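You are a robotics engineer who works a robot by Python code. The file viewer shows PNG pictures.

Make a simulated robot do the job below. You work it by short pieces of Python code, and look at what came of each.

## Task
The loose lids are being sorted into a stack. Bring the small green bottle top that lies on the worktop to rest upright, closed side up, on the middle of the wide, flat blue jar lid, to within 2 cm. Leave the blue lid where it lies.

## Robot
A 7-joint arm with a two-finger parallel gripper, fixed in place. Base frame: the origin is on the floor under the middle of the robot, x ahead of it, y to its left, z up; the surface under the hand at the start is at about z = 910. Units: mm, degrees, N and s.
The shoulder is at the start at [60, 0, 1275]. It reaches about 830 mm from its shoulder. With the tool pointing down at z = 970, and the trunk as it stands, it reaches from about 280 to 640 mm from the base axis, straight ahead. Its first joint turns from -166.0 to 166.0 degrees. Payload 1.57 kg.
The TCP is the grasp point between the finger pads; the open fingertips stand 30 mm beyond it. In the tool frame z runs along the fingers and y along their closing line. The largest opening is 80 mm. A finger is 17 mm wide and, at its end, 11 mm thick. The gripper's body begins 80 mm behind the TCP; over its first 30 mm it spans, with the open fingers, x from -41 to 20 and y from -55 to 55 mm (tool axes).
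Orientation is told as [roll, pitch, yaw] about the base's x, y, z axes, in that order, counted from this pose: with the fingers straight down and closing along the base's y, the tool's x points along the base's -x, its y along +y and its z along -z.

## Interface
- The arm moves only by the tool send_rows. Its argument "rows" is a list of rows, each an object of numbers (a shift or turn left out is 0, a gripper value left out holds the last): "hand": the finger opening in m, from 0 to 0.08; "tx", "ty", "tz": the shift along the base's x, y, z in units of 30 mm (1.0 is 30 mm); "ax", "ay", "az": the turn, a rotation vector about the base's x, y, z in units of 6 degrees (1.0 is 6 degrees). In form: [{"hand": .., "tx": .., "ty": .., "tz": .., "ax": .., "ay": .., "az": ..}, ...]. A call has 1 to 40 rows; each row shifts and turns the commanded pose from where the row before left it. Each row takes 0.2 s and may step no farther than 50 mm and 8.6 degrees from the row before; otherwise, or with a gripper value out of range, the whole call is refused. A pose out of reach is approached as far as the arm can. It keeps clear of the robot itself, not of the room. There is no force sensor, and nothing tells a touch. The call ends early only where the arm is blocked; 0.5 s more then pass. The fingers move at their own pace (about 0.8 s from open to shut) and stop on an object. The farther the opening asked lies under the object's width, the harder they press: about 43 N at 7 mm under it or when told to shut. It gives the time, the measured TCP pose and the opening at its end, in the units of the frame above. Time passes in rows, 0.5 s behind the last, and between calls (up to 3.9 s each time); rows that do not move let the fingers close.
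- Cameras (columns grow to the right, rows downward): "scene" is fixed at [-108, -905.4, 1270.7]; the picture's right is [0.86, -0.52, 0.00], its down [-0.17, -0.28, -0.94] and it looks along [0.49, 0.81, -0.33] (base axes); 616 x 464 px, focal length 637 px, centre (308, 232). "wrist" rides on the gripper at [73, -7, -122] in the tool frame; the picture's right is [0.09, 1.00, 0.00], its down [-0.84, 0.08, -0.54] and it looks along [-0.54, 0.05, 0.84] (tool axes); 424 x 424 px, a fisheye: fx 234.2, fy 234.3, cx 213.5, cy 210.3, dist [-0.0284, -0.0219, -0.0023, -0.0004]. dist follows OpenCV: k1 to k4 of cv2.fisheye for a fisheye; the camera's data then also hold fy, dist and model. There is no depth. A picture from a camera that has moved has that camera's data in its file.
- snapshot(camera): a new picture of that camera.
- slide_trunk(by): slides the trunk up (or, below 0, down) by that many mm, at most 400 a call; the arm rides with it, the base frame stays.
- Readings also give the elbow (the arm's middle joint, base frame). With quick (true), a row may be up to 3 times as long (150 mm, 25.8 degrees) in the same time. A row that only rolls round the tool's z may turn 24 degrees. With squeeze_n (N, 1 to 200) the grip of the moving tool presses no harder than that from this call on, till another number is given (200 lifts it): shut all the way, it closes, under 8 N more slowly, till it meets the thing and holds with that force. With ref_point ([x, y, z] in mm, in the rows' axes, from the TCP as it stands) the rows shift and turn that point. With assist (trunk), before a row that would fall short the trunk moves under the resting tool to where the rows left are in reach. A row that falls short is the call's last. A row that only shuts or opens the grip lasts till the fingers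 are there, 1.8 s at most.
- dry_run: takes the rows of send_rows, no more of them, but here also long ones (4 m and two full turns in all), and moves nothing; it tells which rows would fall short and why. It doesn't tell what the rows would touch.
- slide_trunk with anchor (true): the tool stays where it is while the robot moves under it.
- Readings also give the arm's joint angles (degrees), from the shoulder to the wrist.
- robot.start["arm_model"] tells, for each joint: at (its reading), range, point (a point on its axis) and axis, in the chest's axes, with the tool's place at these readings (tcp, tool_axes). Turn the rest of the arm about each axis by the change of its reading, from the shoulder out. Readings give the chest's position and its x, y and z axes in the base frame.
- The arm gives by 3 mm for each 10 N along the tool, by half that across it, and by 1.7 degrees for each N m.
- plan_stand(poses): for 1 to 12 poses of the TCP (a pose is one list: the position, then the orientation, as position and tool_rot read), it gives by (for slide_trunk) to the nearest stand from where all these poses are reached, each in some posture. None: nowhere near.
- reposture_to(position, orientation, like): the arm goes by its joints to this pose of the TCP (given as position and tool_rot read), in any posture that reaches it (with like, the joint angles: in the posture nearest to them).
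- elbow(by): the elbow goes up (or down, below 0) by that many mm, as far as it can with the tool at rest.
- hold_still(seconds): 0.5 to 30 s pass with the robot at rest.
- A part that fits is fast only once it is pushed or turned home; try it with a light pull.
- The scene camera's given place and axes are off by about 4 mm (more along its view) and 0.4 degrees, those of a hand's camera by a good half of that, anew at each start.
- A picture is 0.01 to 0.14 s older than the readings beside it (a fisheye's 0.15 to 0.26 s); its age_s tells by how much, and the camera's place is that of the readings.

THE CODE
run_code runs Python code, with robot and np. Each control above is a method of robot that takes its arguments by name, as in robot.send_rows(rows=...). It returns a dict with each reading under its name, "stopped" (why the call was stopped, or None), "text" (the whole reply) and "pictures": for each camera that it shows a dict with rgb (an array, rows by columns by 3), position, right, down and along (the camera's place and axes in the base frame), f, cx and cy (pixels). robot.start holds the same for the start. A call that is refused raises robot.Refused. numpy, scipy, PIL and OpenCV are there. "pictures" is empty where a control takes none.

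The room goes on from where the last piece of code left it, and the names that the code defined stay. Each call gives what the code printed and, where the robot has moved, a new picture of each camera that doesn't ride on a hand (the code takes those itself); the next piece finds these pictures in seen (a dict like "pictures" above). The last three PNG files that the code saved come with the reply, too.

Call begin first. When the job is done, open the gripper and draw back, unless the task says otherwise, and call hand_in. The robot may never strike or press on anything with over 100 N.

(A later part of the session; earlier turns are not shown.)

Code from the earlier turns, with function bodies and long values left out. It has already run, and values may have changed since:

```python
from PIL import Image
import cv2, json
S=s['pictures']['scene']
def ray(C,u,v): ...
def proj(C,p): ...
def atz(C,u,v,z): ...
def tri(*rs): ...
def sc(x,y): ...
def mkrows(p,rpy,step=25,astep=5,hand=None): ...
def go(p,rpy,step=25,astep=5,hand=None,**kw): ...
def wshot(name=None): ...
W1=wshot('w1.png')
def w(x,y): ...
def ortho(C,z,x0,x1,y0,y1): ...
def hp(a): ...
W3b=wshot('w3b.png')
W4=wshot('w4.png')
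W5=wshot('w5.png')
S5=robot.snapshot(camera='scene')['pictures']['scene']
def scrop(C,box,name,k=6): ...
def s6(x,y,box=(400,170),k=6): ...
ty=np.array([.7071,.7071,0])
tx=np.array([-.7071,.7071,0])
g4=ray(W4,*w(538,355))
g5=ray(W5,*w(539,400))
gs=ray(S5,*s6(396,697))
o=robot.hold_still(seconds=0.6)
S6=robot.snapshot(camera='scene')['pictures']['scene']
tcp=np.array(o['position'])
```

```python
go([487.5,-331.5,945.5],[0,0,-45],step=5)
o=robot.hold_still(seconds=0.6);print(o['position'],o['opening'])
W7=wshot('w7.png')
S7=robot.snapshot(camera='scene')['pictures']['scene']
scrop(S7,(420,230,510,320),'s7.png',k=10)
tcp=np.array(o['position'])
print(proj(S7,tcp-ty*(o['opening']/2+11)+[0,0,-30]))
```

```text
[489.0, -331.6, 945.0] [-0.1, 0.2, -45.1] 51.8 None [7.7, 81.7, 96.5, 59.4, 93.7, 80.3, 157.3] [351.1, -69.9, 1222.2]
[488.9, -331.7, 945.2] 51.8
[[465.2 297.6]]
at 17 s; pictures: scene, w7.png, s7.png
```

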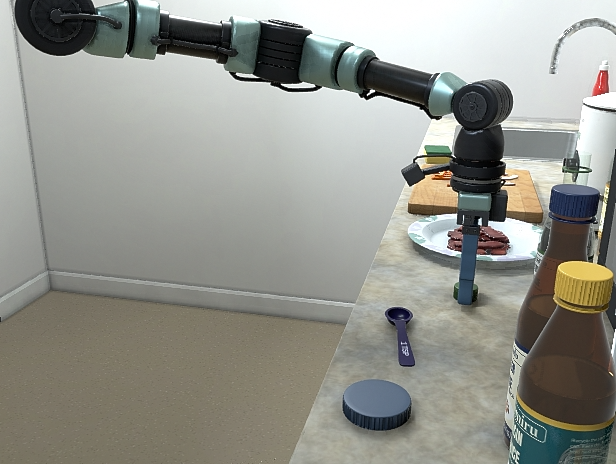

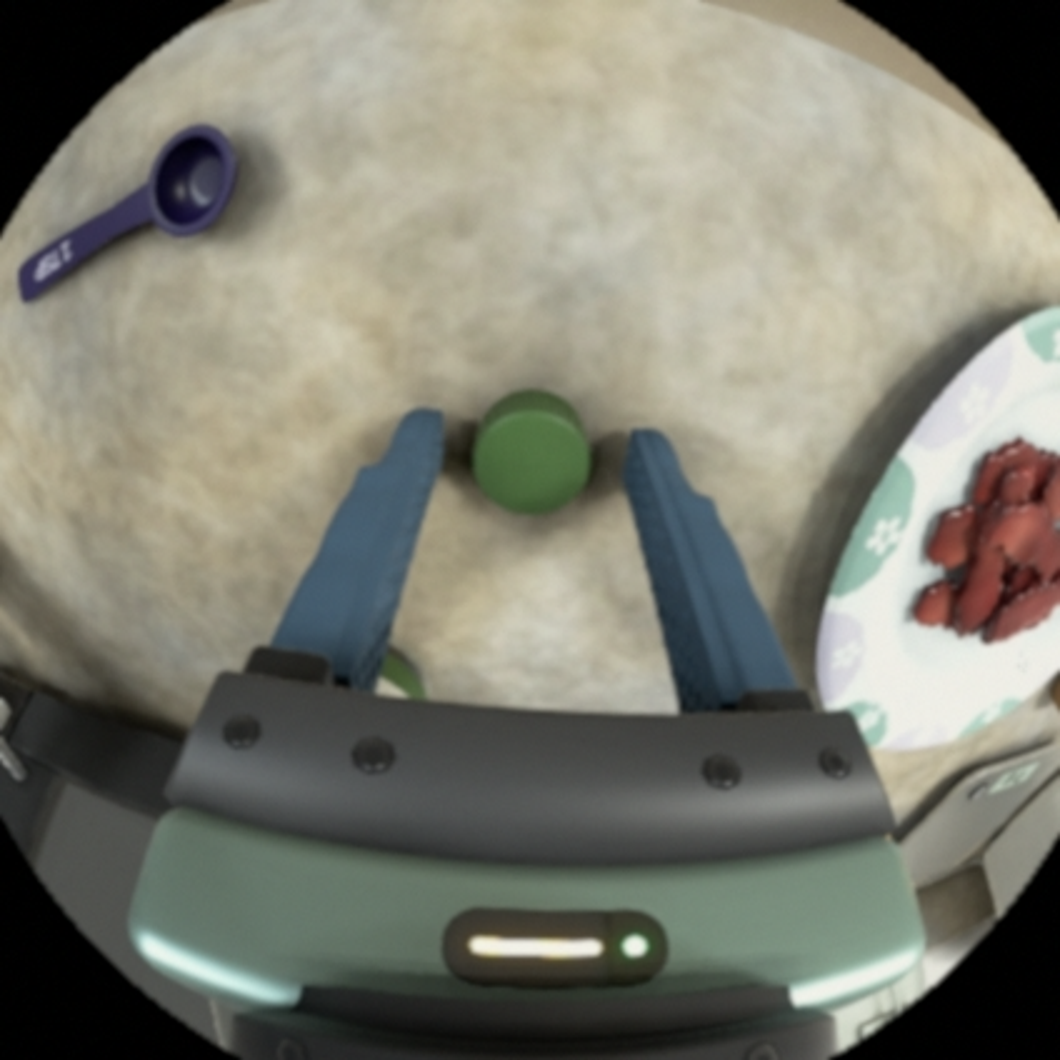

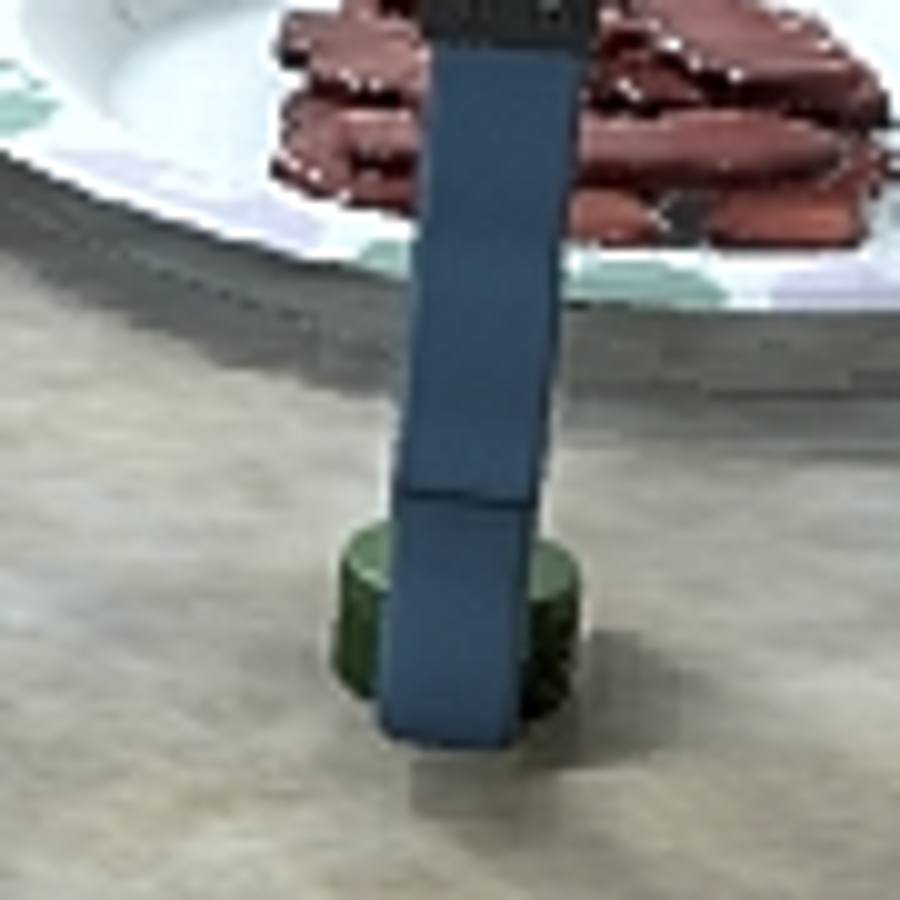

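```python
o=robot.send_rows(rows=[{'hand':0.0},{'tx':0},{'tx':0},{'tx':0}],squeeze_n=15)
print(o['position'],o['opening'],o['stopped'])
zgrip=o['position'][2]
W8=wshot('w8.png')
S8=robot.snapshot(camera='scene')['pictures']['scene']
scrop(S8,(420,230,510,320),'s8.png',k=10)
```

```text
[488.9, -331.8, 945.2] 31.0 None
at 19 s; pictures: scene, w8.png, s8.png
```

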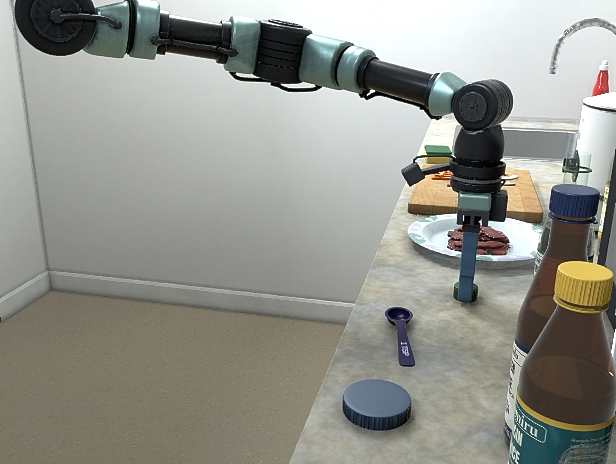

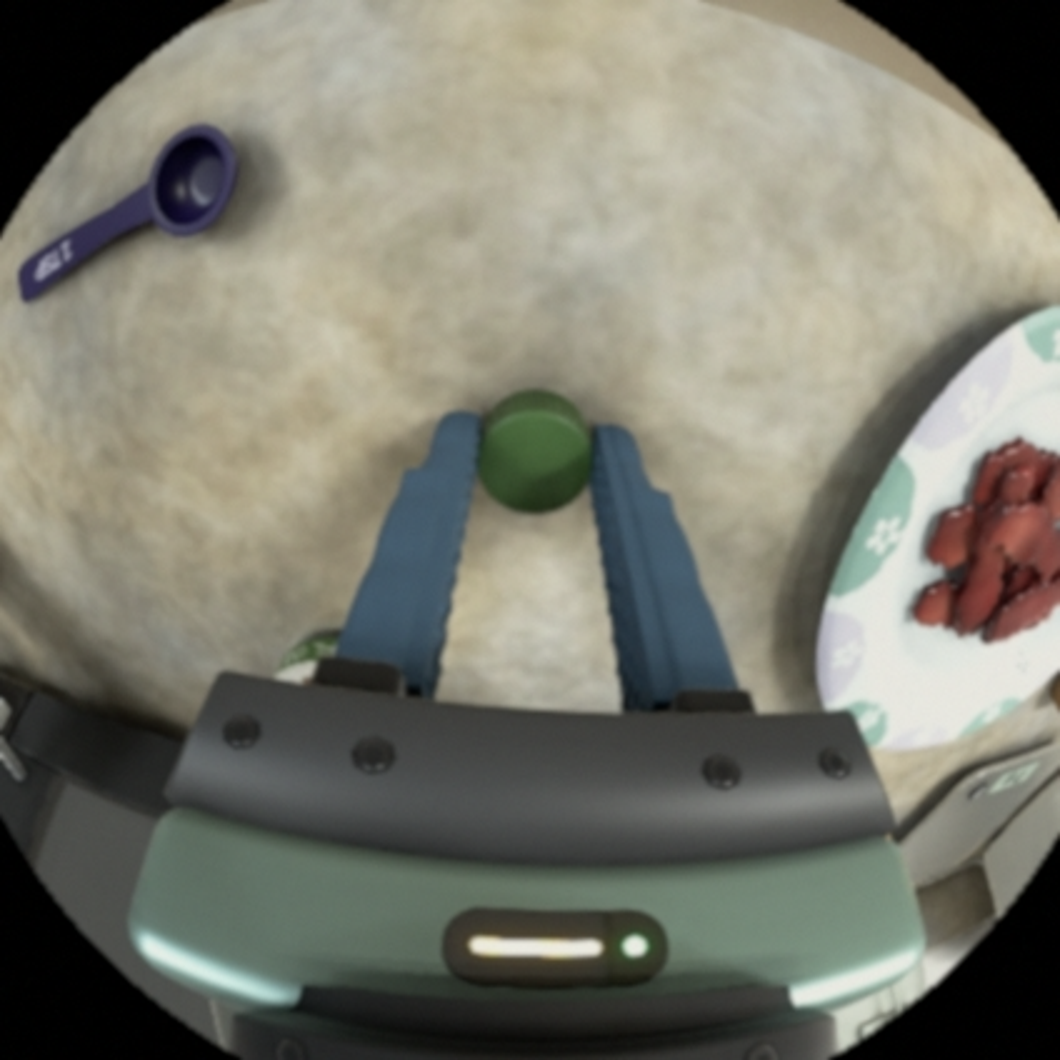

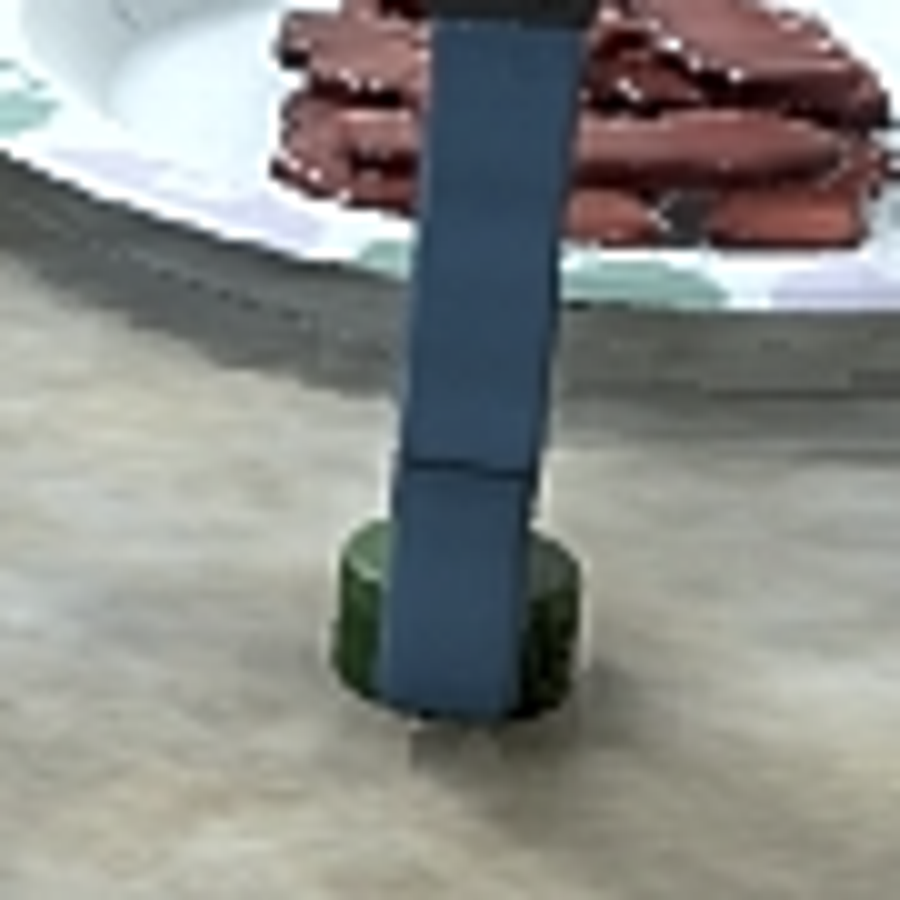

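```python
go([487.5,-331.5,965],[0,0,-45],step=7)
go([480,-325,1020],[0,0,-45],step=15)
W9=wshot('w9.png')
S9=robot.snapshot(camera='scene')['pictures']['scene']
scrop(S9,(410,200,520,310),'s9.png',k=8)
```

```text
[486.6, -330.1, 964.7] [-0.1, 0.2, -45.0] 31.0 None [6.8, 83.5, 95.7, 61.4, 92.9, 82.0, 156.4] [351.1, -64.6, 1233.3]
[478.8, -323.3, 1021.8] [-0.1, 0.3, -45.2] 31.0 None [3.8, 88.8, 93.0, 67.9, 89.8, 86.9, 153.5] [357.8, -52.0, 1265.0]
at 21 s; pictures: scene, w9.png, s9.png
```

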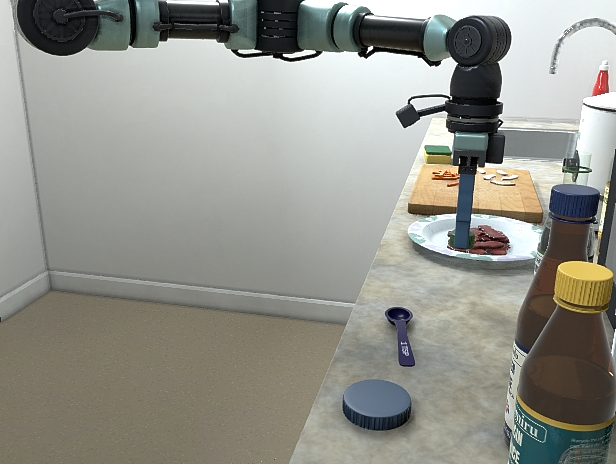

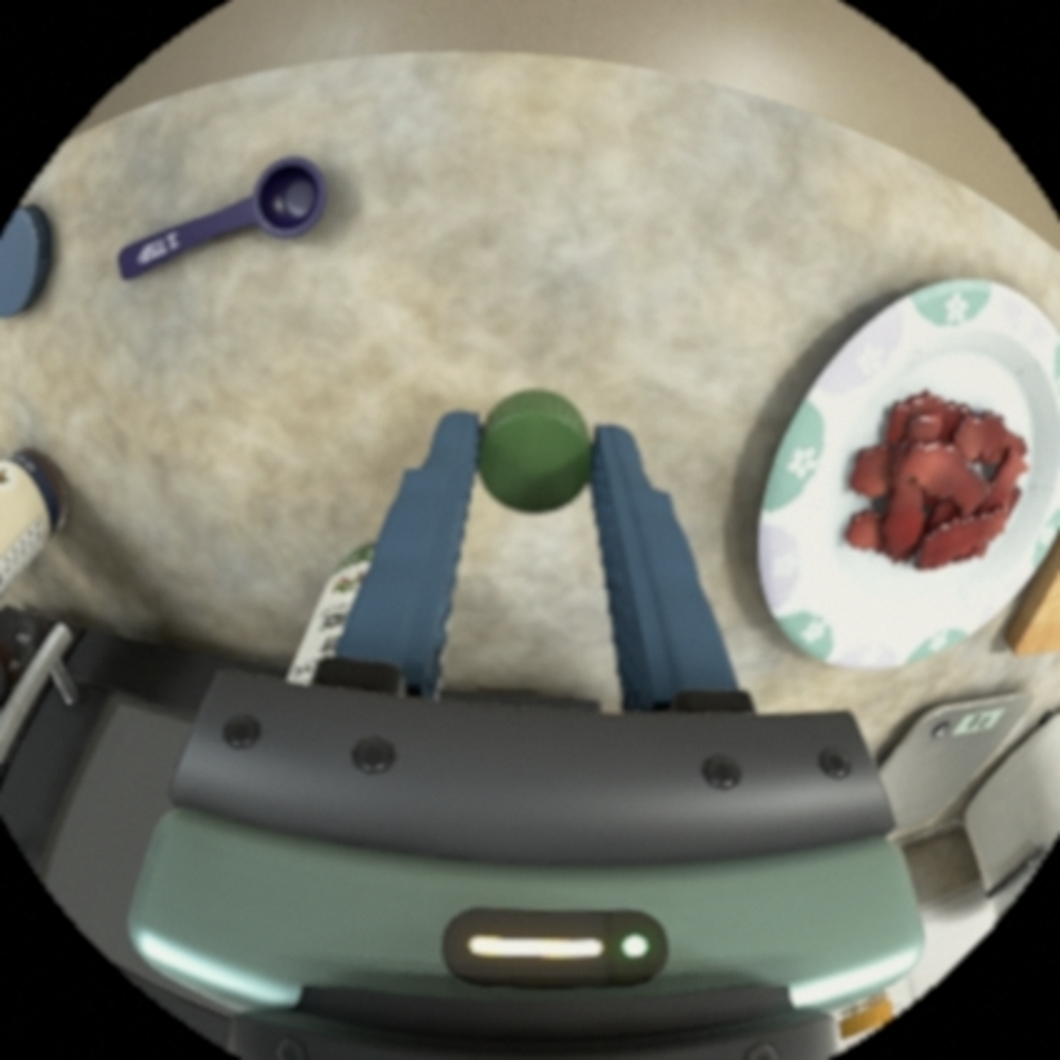

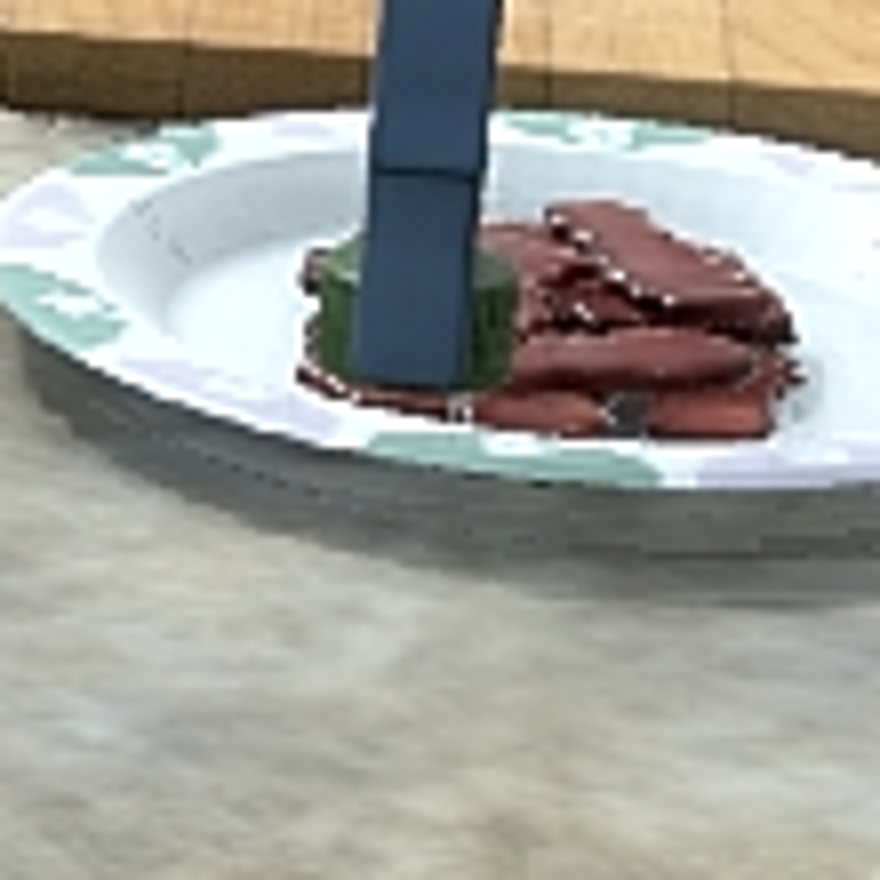

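```python
b=atz(W3b,*w(526,384),924.5);print('blue from W3b',b)
print('diam',np.linalg.norm(atz(W3b,*w(457,384),924.5)-atz(W3b,*w(596,384),924.5)))
f=atz(S,*sc(309,869),916); 
print('front side px', proj(S,f), proj(S,f-[0,0,14]), 'seen bottom',sc(309,920))
go([345,-380,1020],[0,0,-45],step=20)
go([b[0],b[1],1020],[0,0,-45],step=20)
go([b[0],b[1],990],[0,0,-45],step=10)
o=robot.hold_still(seconds=0.6);print(o['position'],o['opening'])
W10=wshot('w10.png')
S10=robot.snapshot(camera='scene')['pictures']['scene']
scrop(S10,(320,320,440,440),'s10.png',k=8)
```

```text
blue from W3b [ 222.4 -475.5  924.5]
diam 63.68207532786379
front side px [[376.9 416.9]] [[376.4 429.6]] seen bottom (376.875, 429.625)
[344.0, -379.8, 1019.4] [0.0, 0.2, -45.2] 31.0 None [9.4, 89.0, 93.0, 87.3, 90.7, 87.1, 128.4] [351.6, -79.2, 1257.6]
[222.1, -476.1, 1019.8] [0.0, 0.4, -45.2] 31.0 None [32.0, 89.0, 92.7, 78.3, 90.2, 87.3, 114.8] [295.3, -186.1, 1260.4]
[223.7, -473.8, 987.8] [-0.1, 0.3, -45.2] 31.0 None [31.9, 86.4, 95.0, 77.9, 92.3, 84.4, 115.0] [296.3, -186.5, 1246.3]
[223.5, -473.7, 988.2] 31.0
at 27 s; pictures: scene, w10.png, s10.png
```

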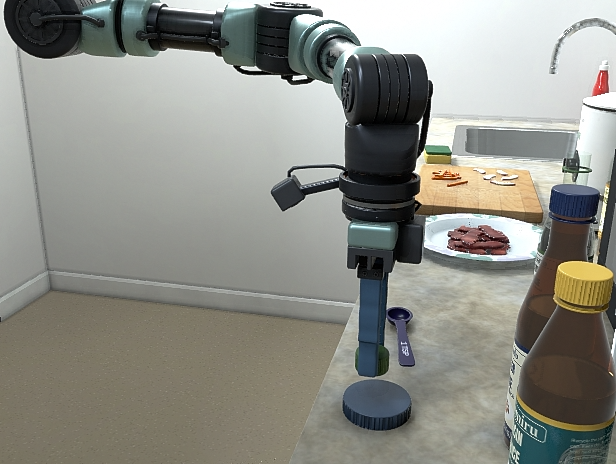

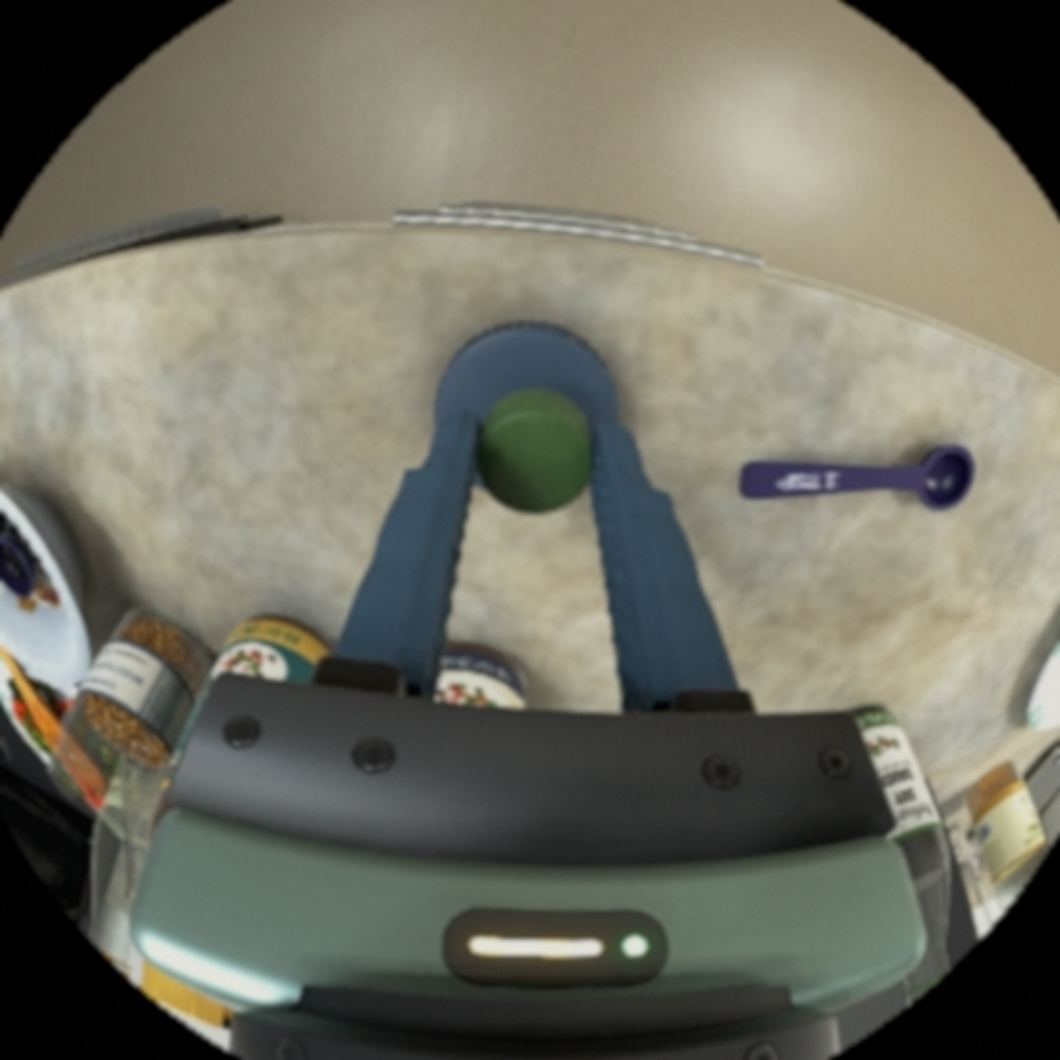

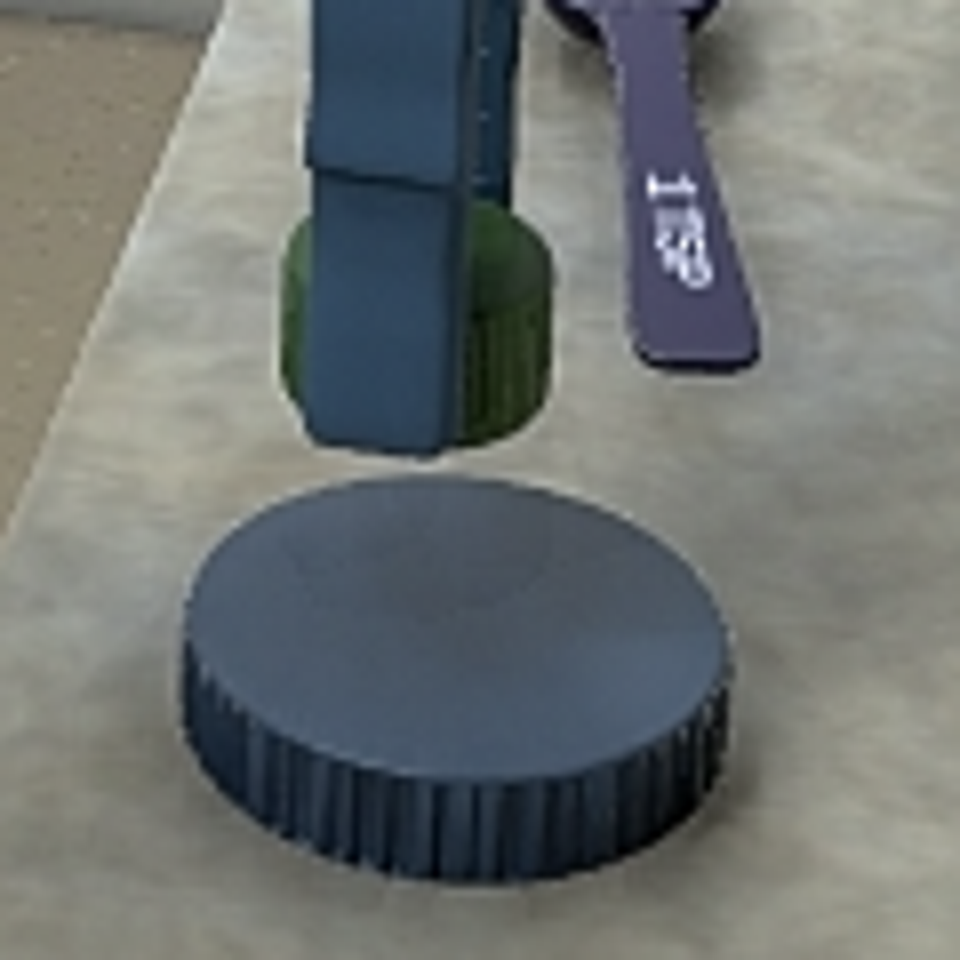

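```python
def s8(x,y): return s6(x,y,(320,320),8)
gw=atz(W10,*w(535,462),969.5)
def circfit(pts):
    pts=np.array(pts)[:,:2];A=np.c_[2*pts,np.ones(len(pts))];s=np.linalg.lstsq(A,(pts**2).sum(1),rcond=None)[0]
    return s[:2],np.sqrt(s[2]+s[:2]@s[:2])
bw=circfit([atz(W10,*w(*q),924.5) for q in [(436,410),(444,376),(470,344),(500,331),(528,328),(565,336),(597,360),(614,392),(618,416)]])
print('wrist green',gw,'blue',bw, 'offset',bw[0]-gw[:2])
for dz in (-6,-8,-10):
  bs=circfit([atz(S10,*s8(*q),924.5+dz) for q in [(186,620),(240,525),(330,487),(440,476),(560,497),(670,555),(729,645),(660,735),(560,770),(460,779),(340,755),(240,705)]])
  gs=circfit([atz(S10,*s8(*q),953.5+dz) for q in [(281,372),(300,412),(470,444),(510,428),(540,405),(550,378)]])
  print('scene',dz,'blue',bs,'green',gs,atz(S10,*s8(416,376),953.5+dz),bs[0]-gs[0])
```

```text
wrist green [ 221.1 -470.8  969.5] blue (array([ 222.7, -476. ]), np.float64(31.391936326544904)) offset [ 1.5 -5.3]
scene -6 blue (array([ 221.7, -485.5]), np.float64(31.945801229115244)) green (array([ 221.5, -476. ]), np.float64(16.13440945019308)) [ 221.7 -476.4  947.5] [ 0.2 -9.4]
scene -8 blue (array([ 223.6, -483.1]), np.float64(32.12720839111563)) green (array([ 223.5, -473.4]), np.float64(16.234251092816837)) [ 223.7 -473.7  945.5] [ 0.1 -9.7]
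scene -10 blue (array([ 225.4, -480.7]), np.float64(32.30861555312452)) green (array([ 225.5, -470.7]), np.float64(16.3340927354607)) [ 225.7 -471.1  943.5] [ -0.1 -10. ]
at 27 s; pictures: none, as the robot has not moved
```

```python
go([225,-480.5,967],[0,0,-45],step=6)
o=robot.hold_still(seconds=0.6);print(o['position'],o['opening'])
W11=wshot('w11.png')
S11=robot.snapshot(camera='scene')['pictures']['scene']
scrop(S11,(320,320,440,440),'s11.png',k=8)
```

```text
[227.2, -479.6, 965.5] [0.0, 0.3, -45.2] 31.0 None [33.5, 83.3, 97.0, 74.0, 94.4, 81.5, 116.9] [292.0, -189.6, 1239.0]
[226.8, -479.6, 965.9] 31.0
at 29 s; pictures: scene, w11.png, s11.png
```

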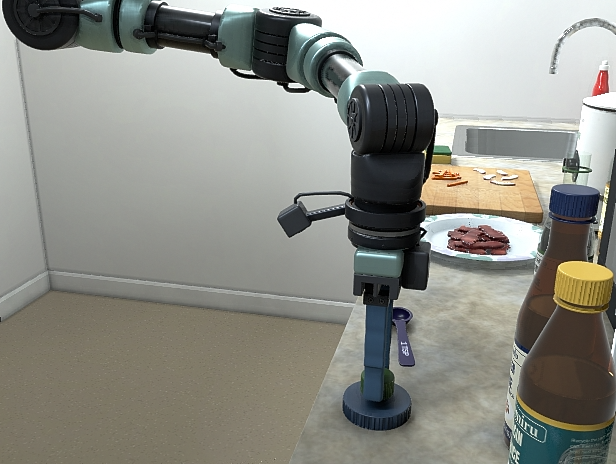

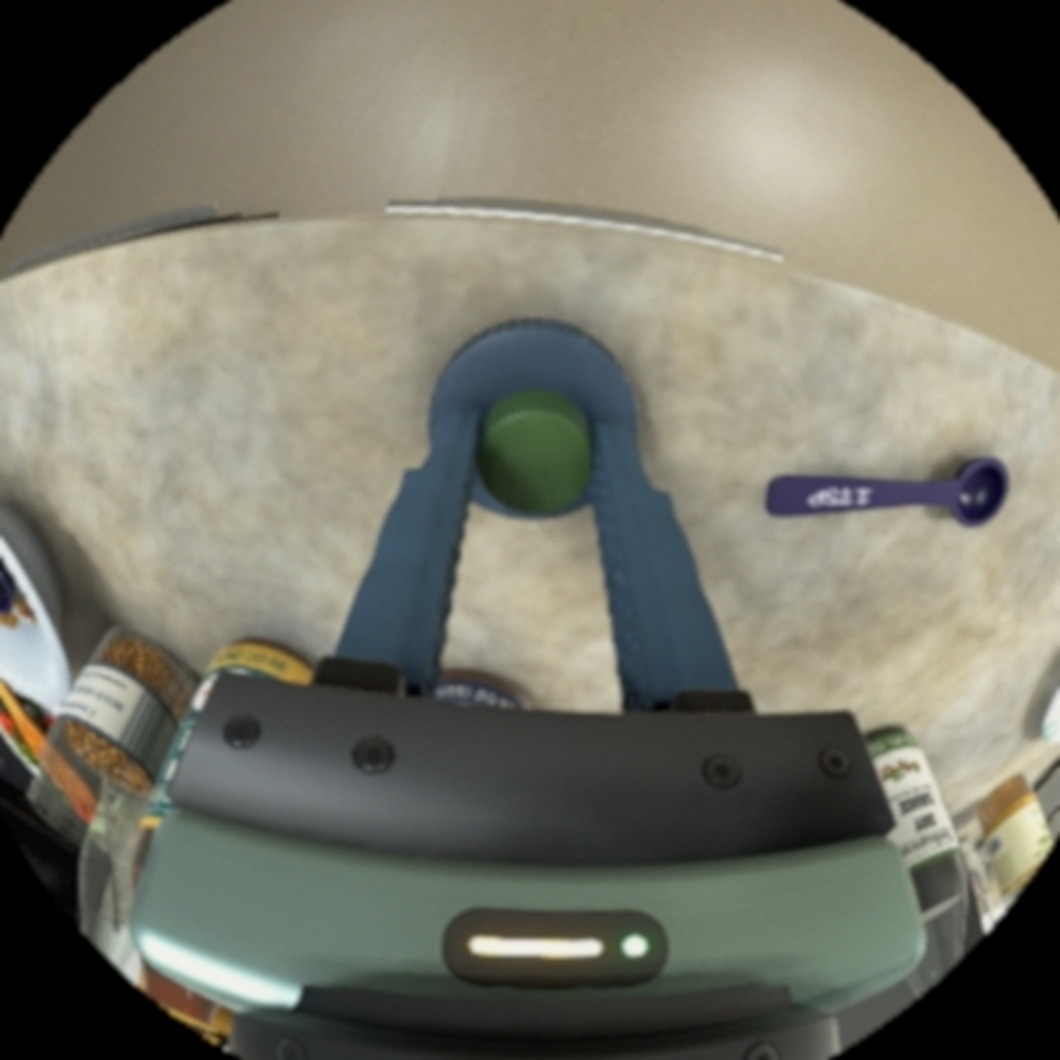

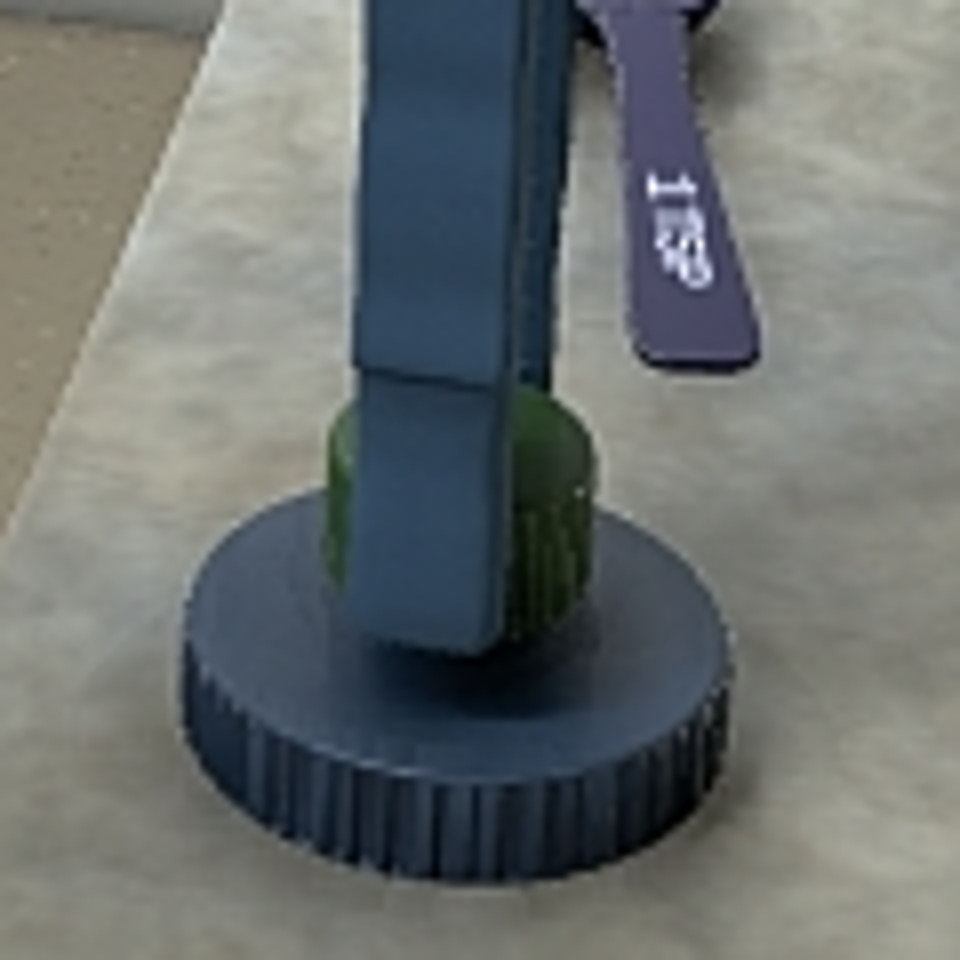

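```python
go([225,-480.5,960],[0,0,-45],step=2)
o=robot.hold_still(seconds=0.6);print(o['position'],o['opening'])
W12=wshot('w12.png')
S12=robot.snapshot(camera='scene')['pictures']['scene']
scrop(S12,(320,320,440,440),'s12.png',k=8)
```

```text
[225.6, -479.1, 959.6] [-0.1, 0.3, -45.2] 31.0 None [33.6, 82.7, 97.4, 73.9, 94.8, 80.9, 116.8] [291.6, -189.4, 1236.4]
[225.6, -479.1, 959.6] 31.0
at 31 s; pictures: scene, w12.png, s12.png
```

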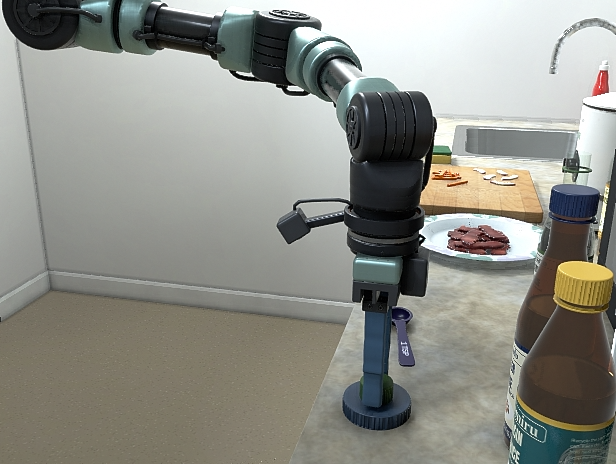

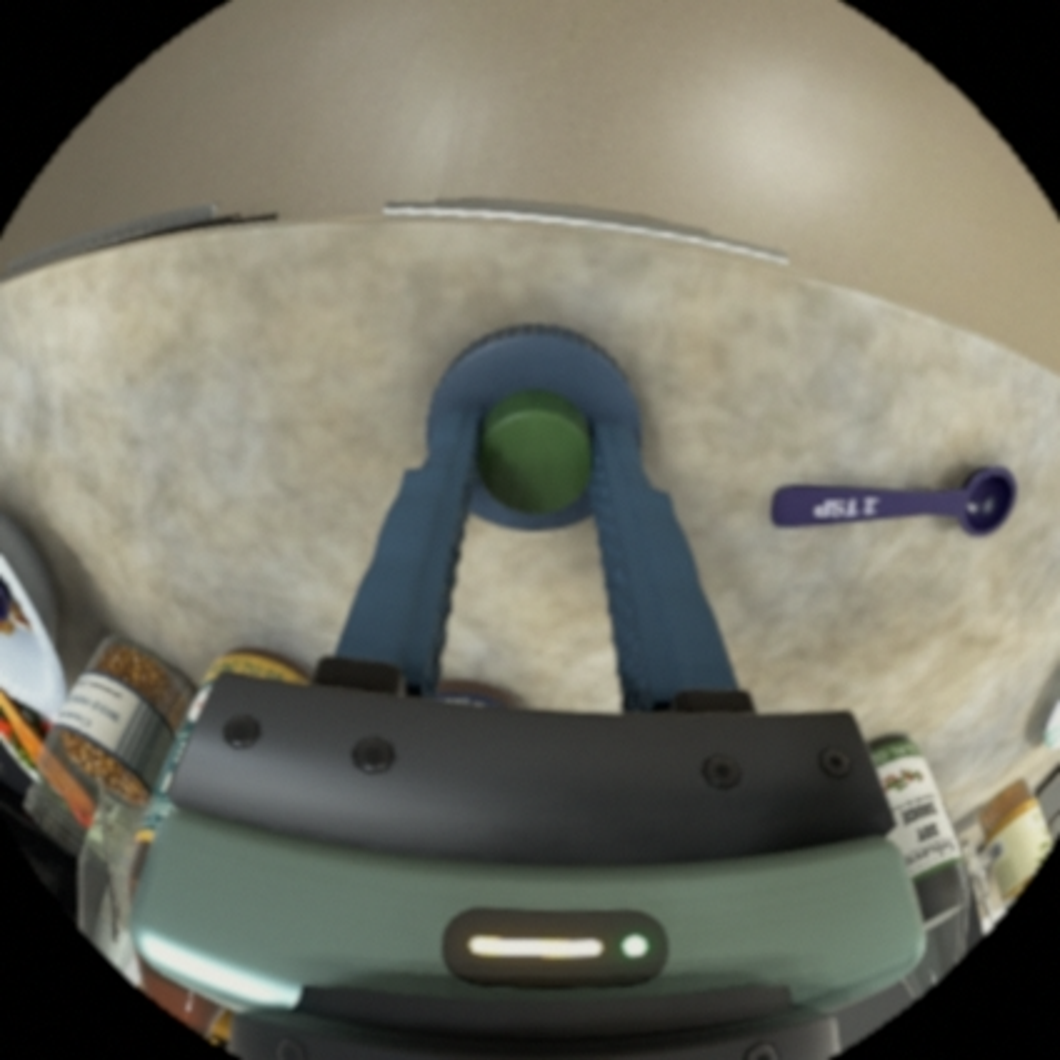

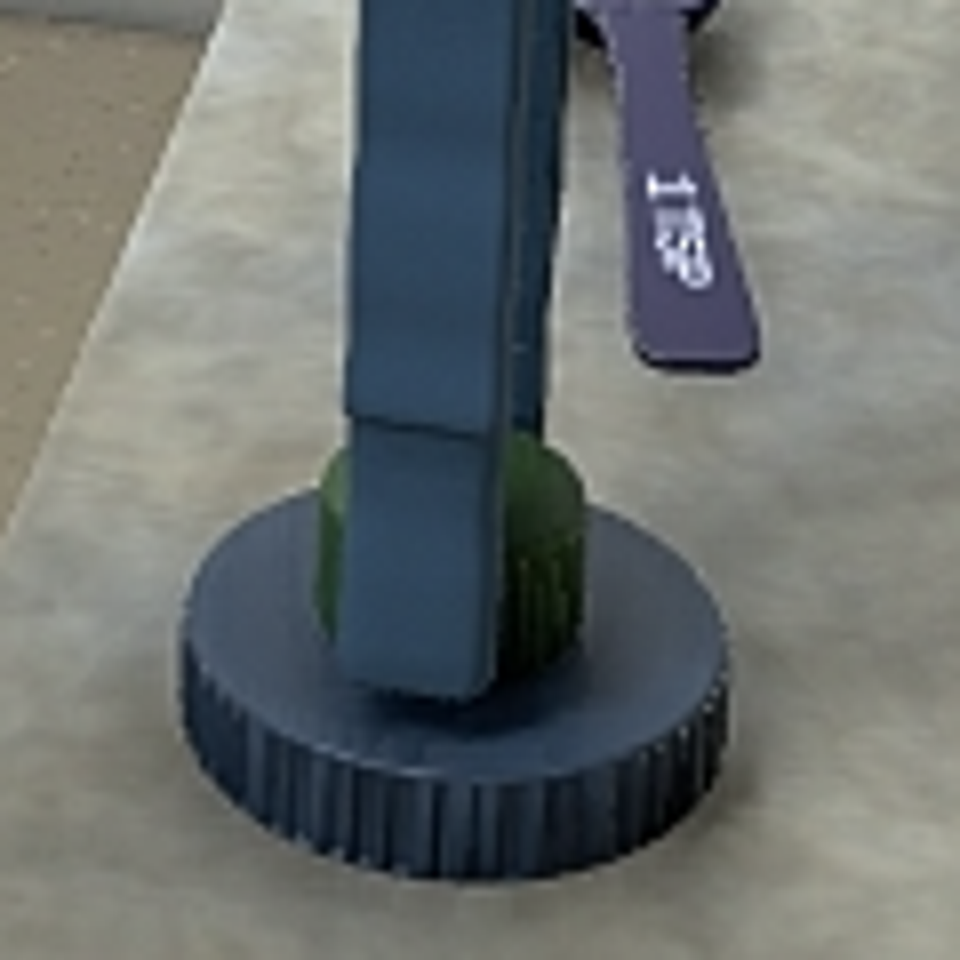

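```python
a=S11['rgb'].mean(2).astype(np.float32)[410:436,338:418];b_=S12['rgb'].mean(2).astype(np.float32)[410:436,338:418]
M=np.eye(2,3,dtype=np.float32);print('lid shift px',cv2.findTransformECC(a,b_,M,cv2.MOTION_TRANSLATION)[1][:,2].tolist())
o=robot.send_rows(rows=[{'hand':0.036},{'tx':0},{'hand':0.044},{'hand':0.054},{'tx':0}])
print(o['position'],o['opening'],o['stopped'])
W13=wshot('w13.png')
S13=robot.snapshot(camera='scene')['pictures']['scene']
scrop(S13,(320,320,440,440),'s13.png',k=8)
```

```text
lid shift px [-0.10191376507282257, -0.23840515315532684]
[224.7, -479.0, 959.2] 54.0 None
at 32 s; pictures: scene, w13.png, s13.png
```

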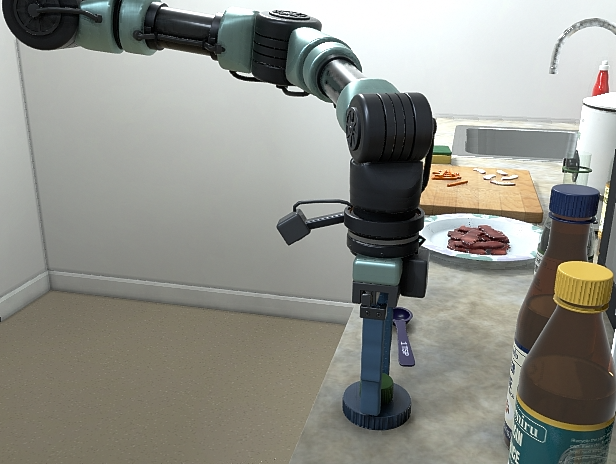

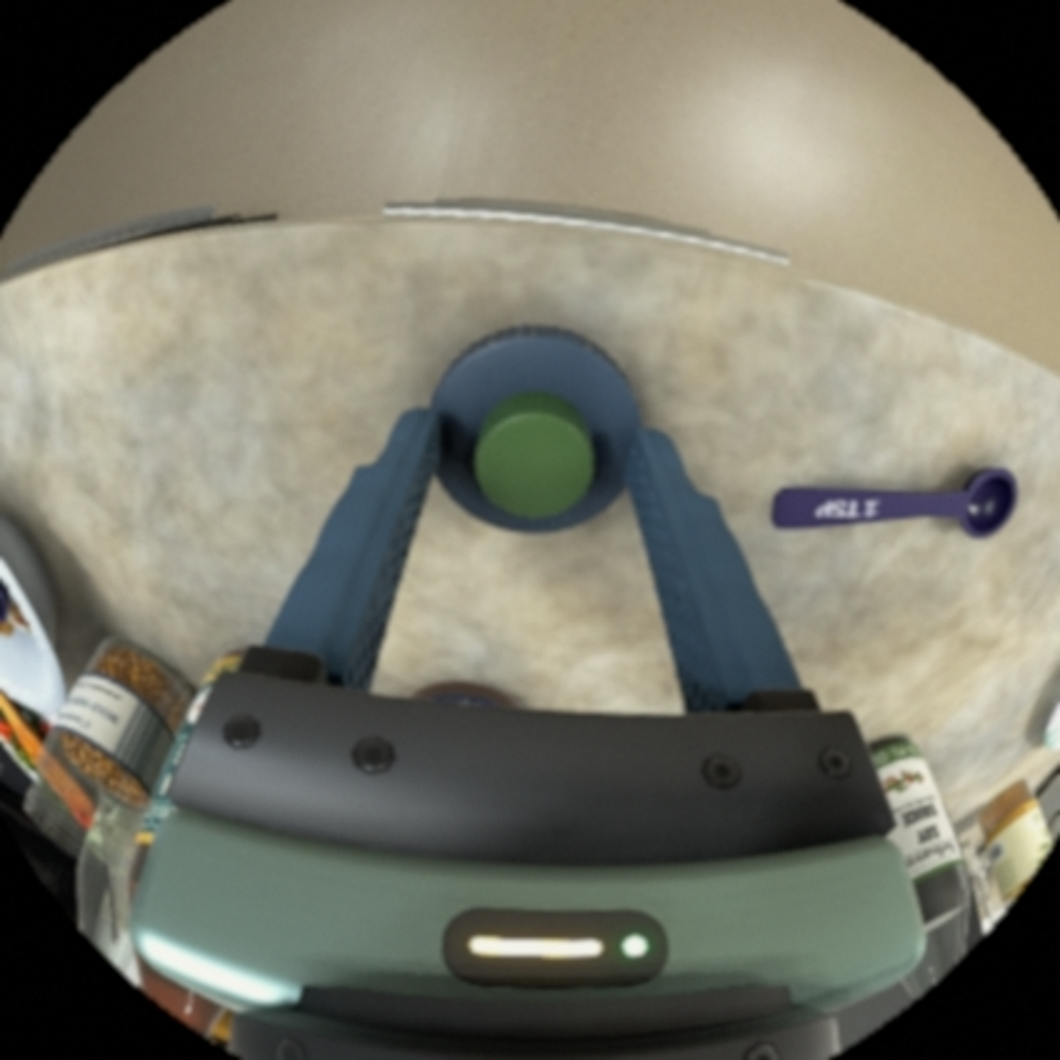

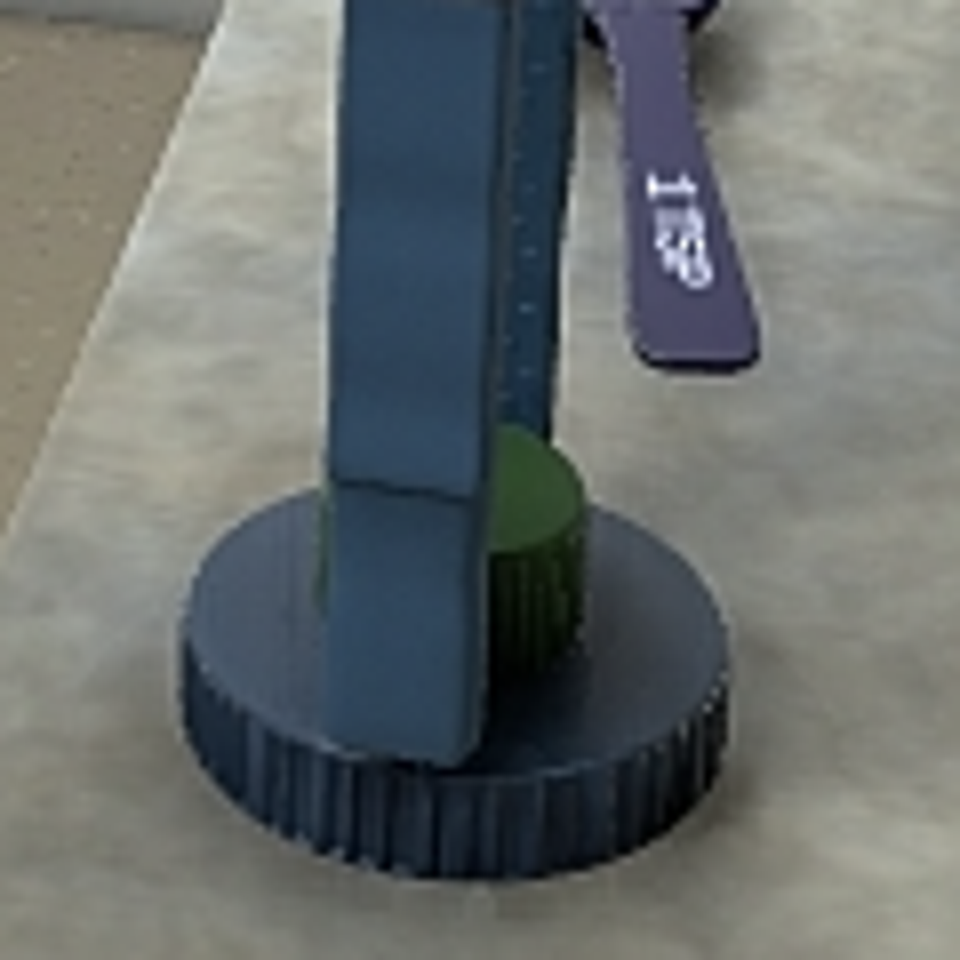

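```python
go([225,-480.5,1005],[0,0,-45],step=9)
go([215,-465,1065],[0,0,-45],step=20,hand=0.08)
robot.hold_still(seconds=0.6)
W14=wshot('w14.png')
go([260,-380,1150],[0,0,-45],step=25)
robot.hold_still(seconds=2)
S14=robot.snapshot(camera='scene')['pictures']['scene']
scrop(S14,(320,320,440,440),'s14.png',k=8)
Image.fromarray(np.hstack([S['rgb'][100:,300:],S14['rgb'][100:,300:]])).resize((1264,728),Image.BICUBIC).save('cmp.png')
```

```text
[225.5, -480.3, 1005.8] [-0.2, 0.1, -45.1] 54.0 None [32.8, 86.9, 94.6, 76.2, 91.7, 84.8, 116.0] [296.6, -187.6, 1256.0]
[215.8, -465.2, 1063.4] [-0.2, 0.1, -45.1] 79.8 None [30.2, 92.4, 90.5, 82.4, 87.4, 89.7, 112.6] [307.1, -179.0, 1289.4]
[261.8, -378.3, 1148.8] [0.0, 0.0, -45.3] 79.8 None [12.2, 99.8, 81.4, 97.8, 79.0, 97.2, 113.7] [340.4, -91.9, 1333.1]
at 39 s; pictures: scene, w14.png, s14.png, cmp.png
```

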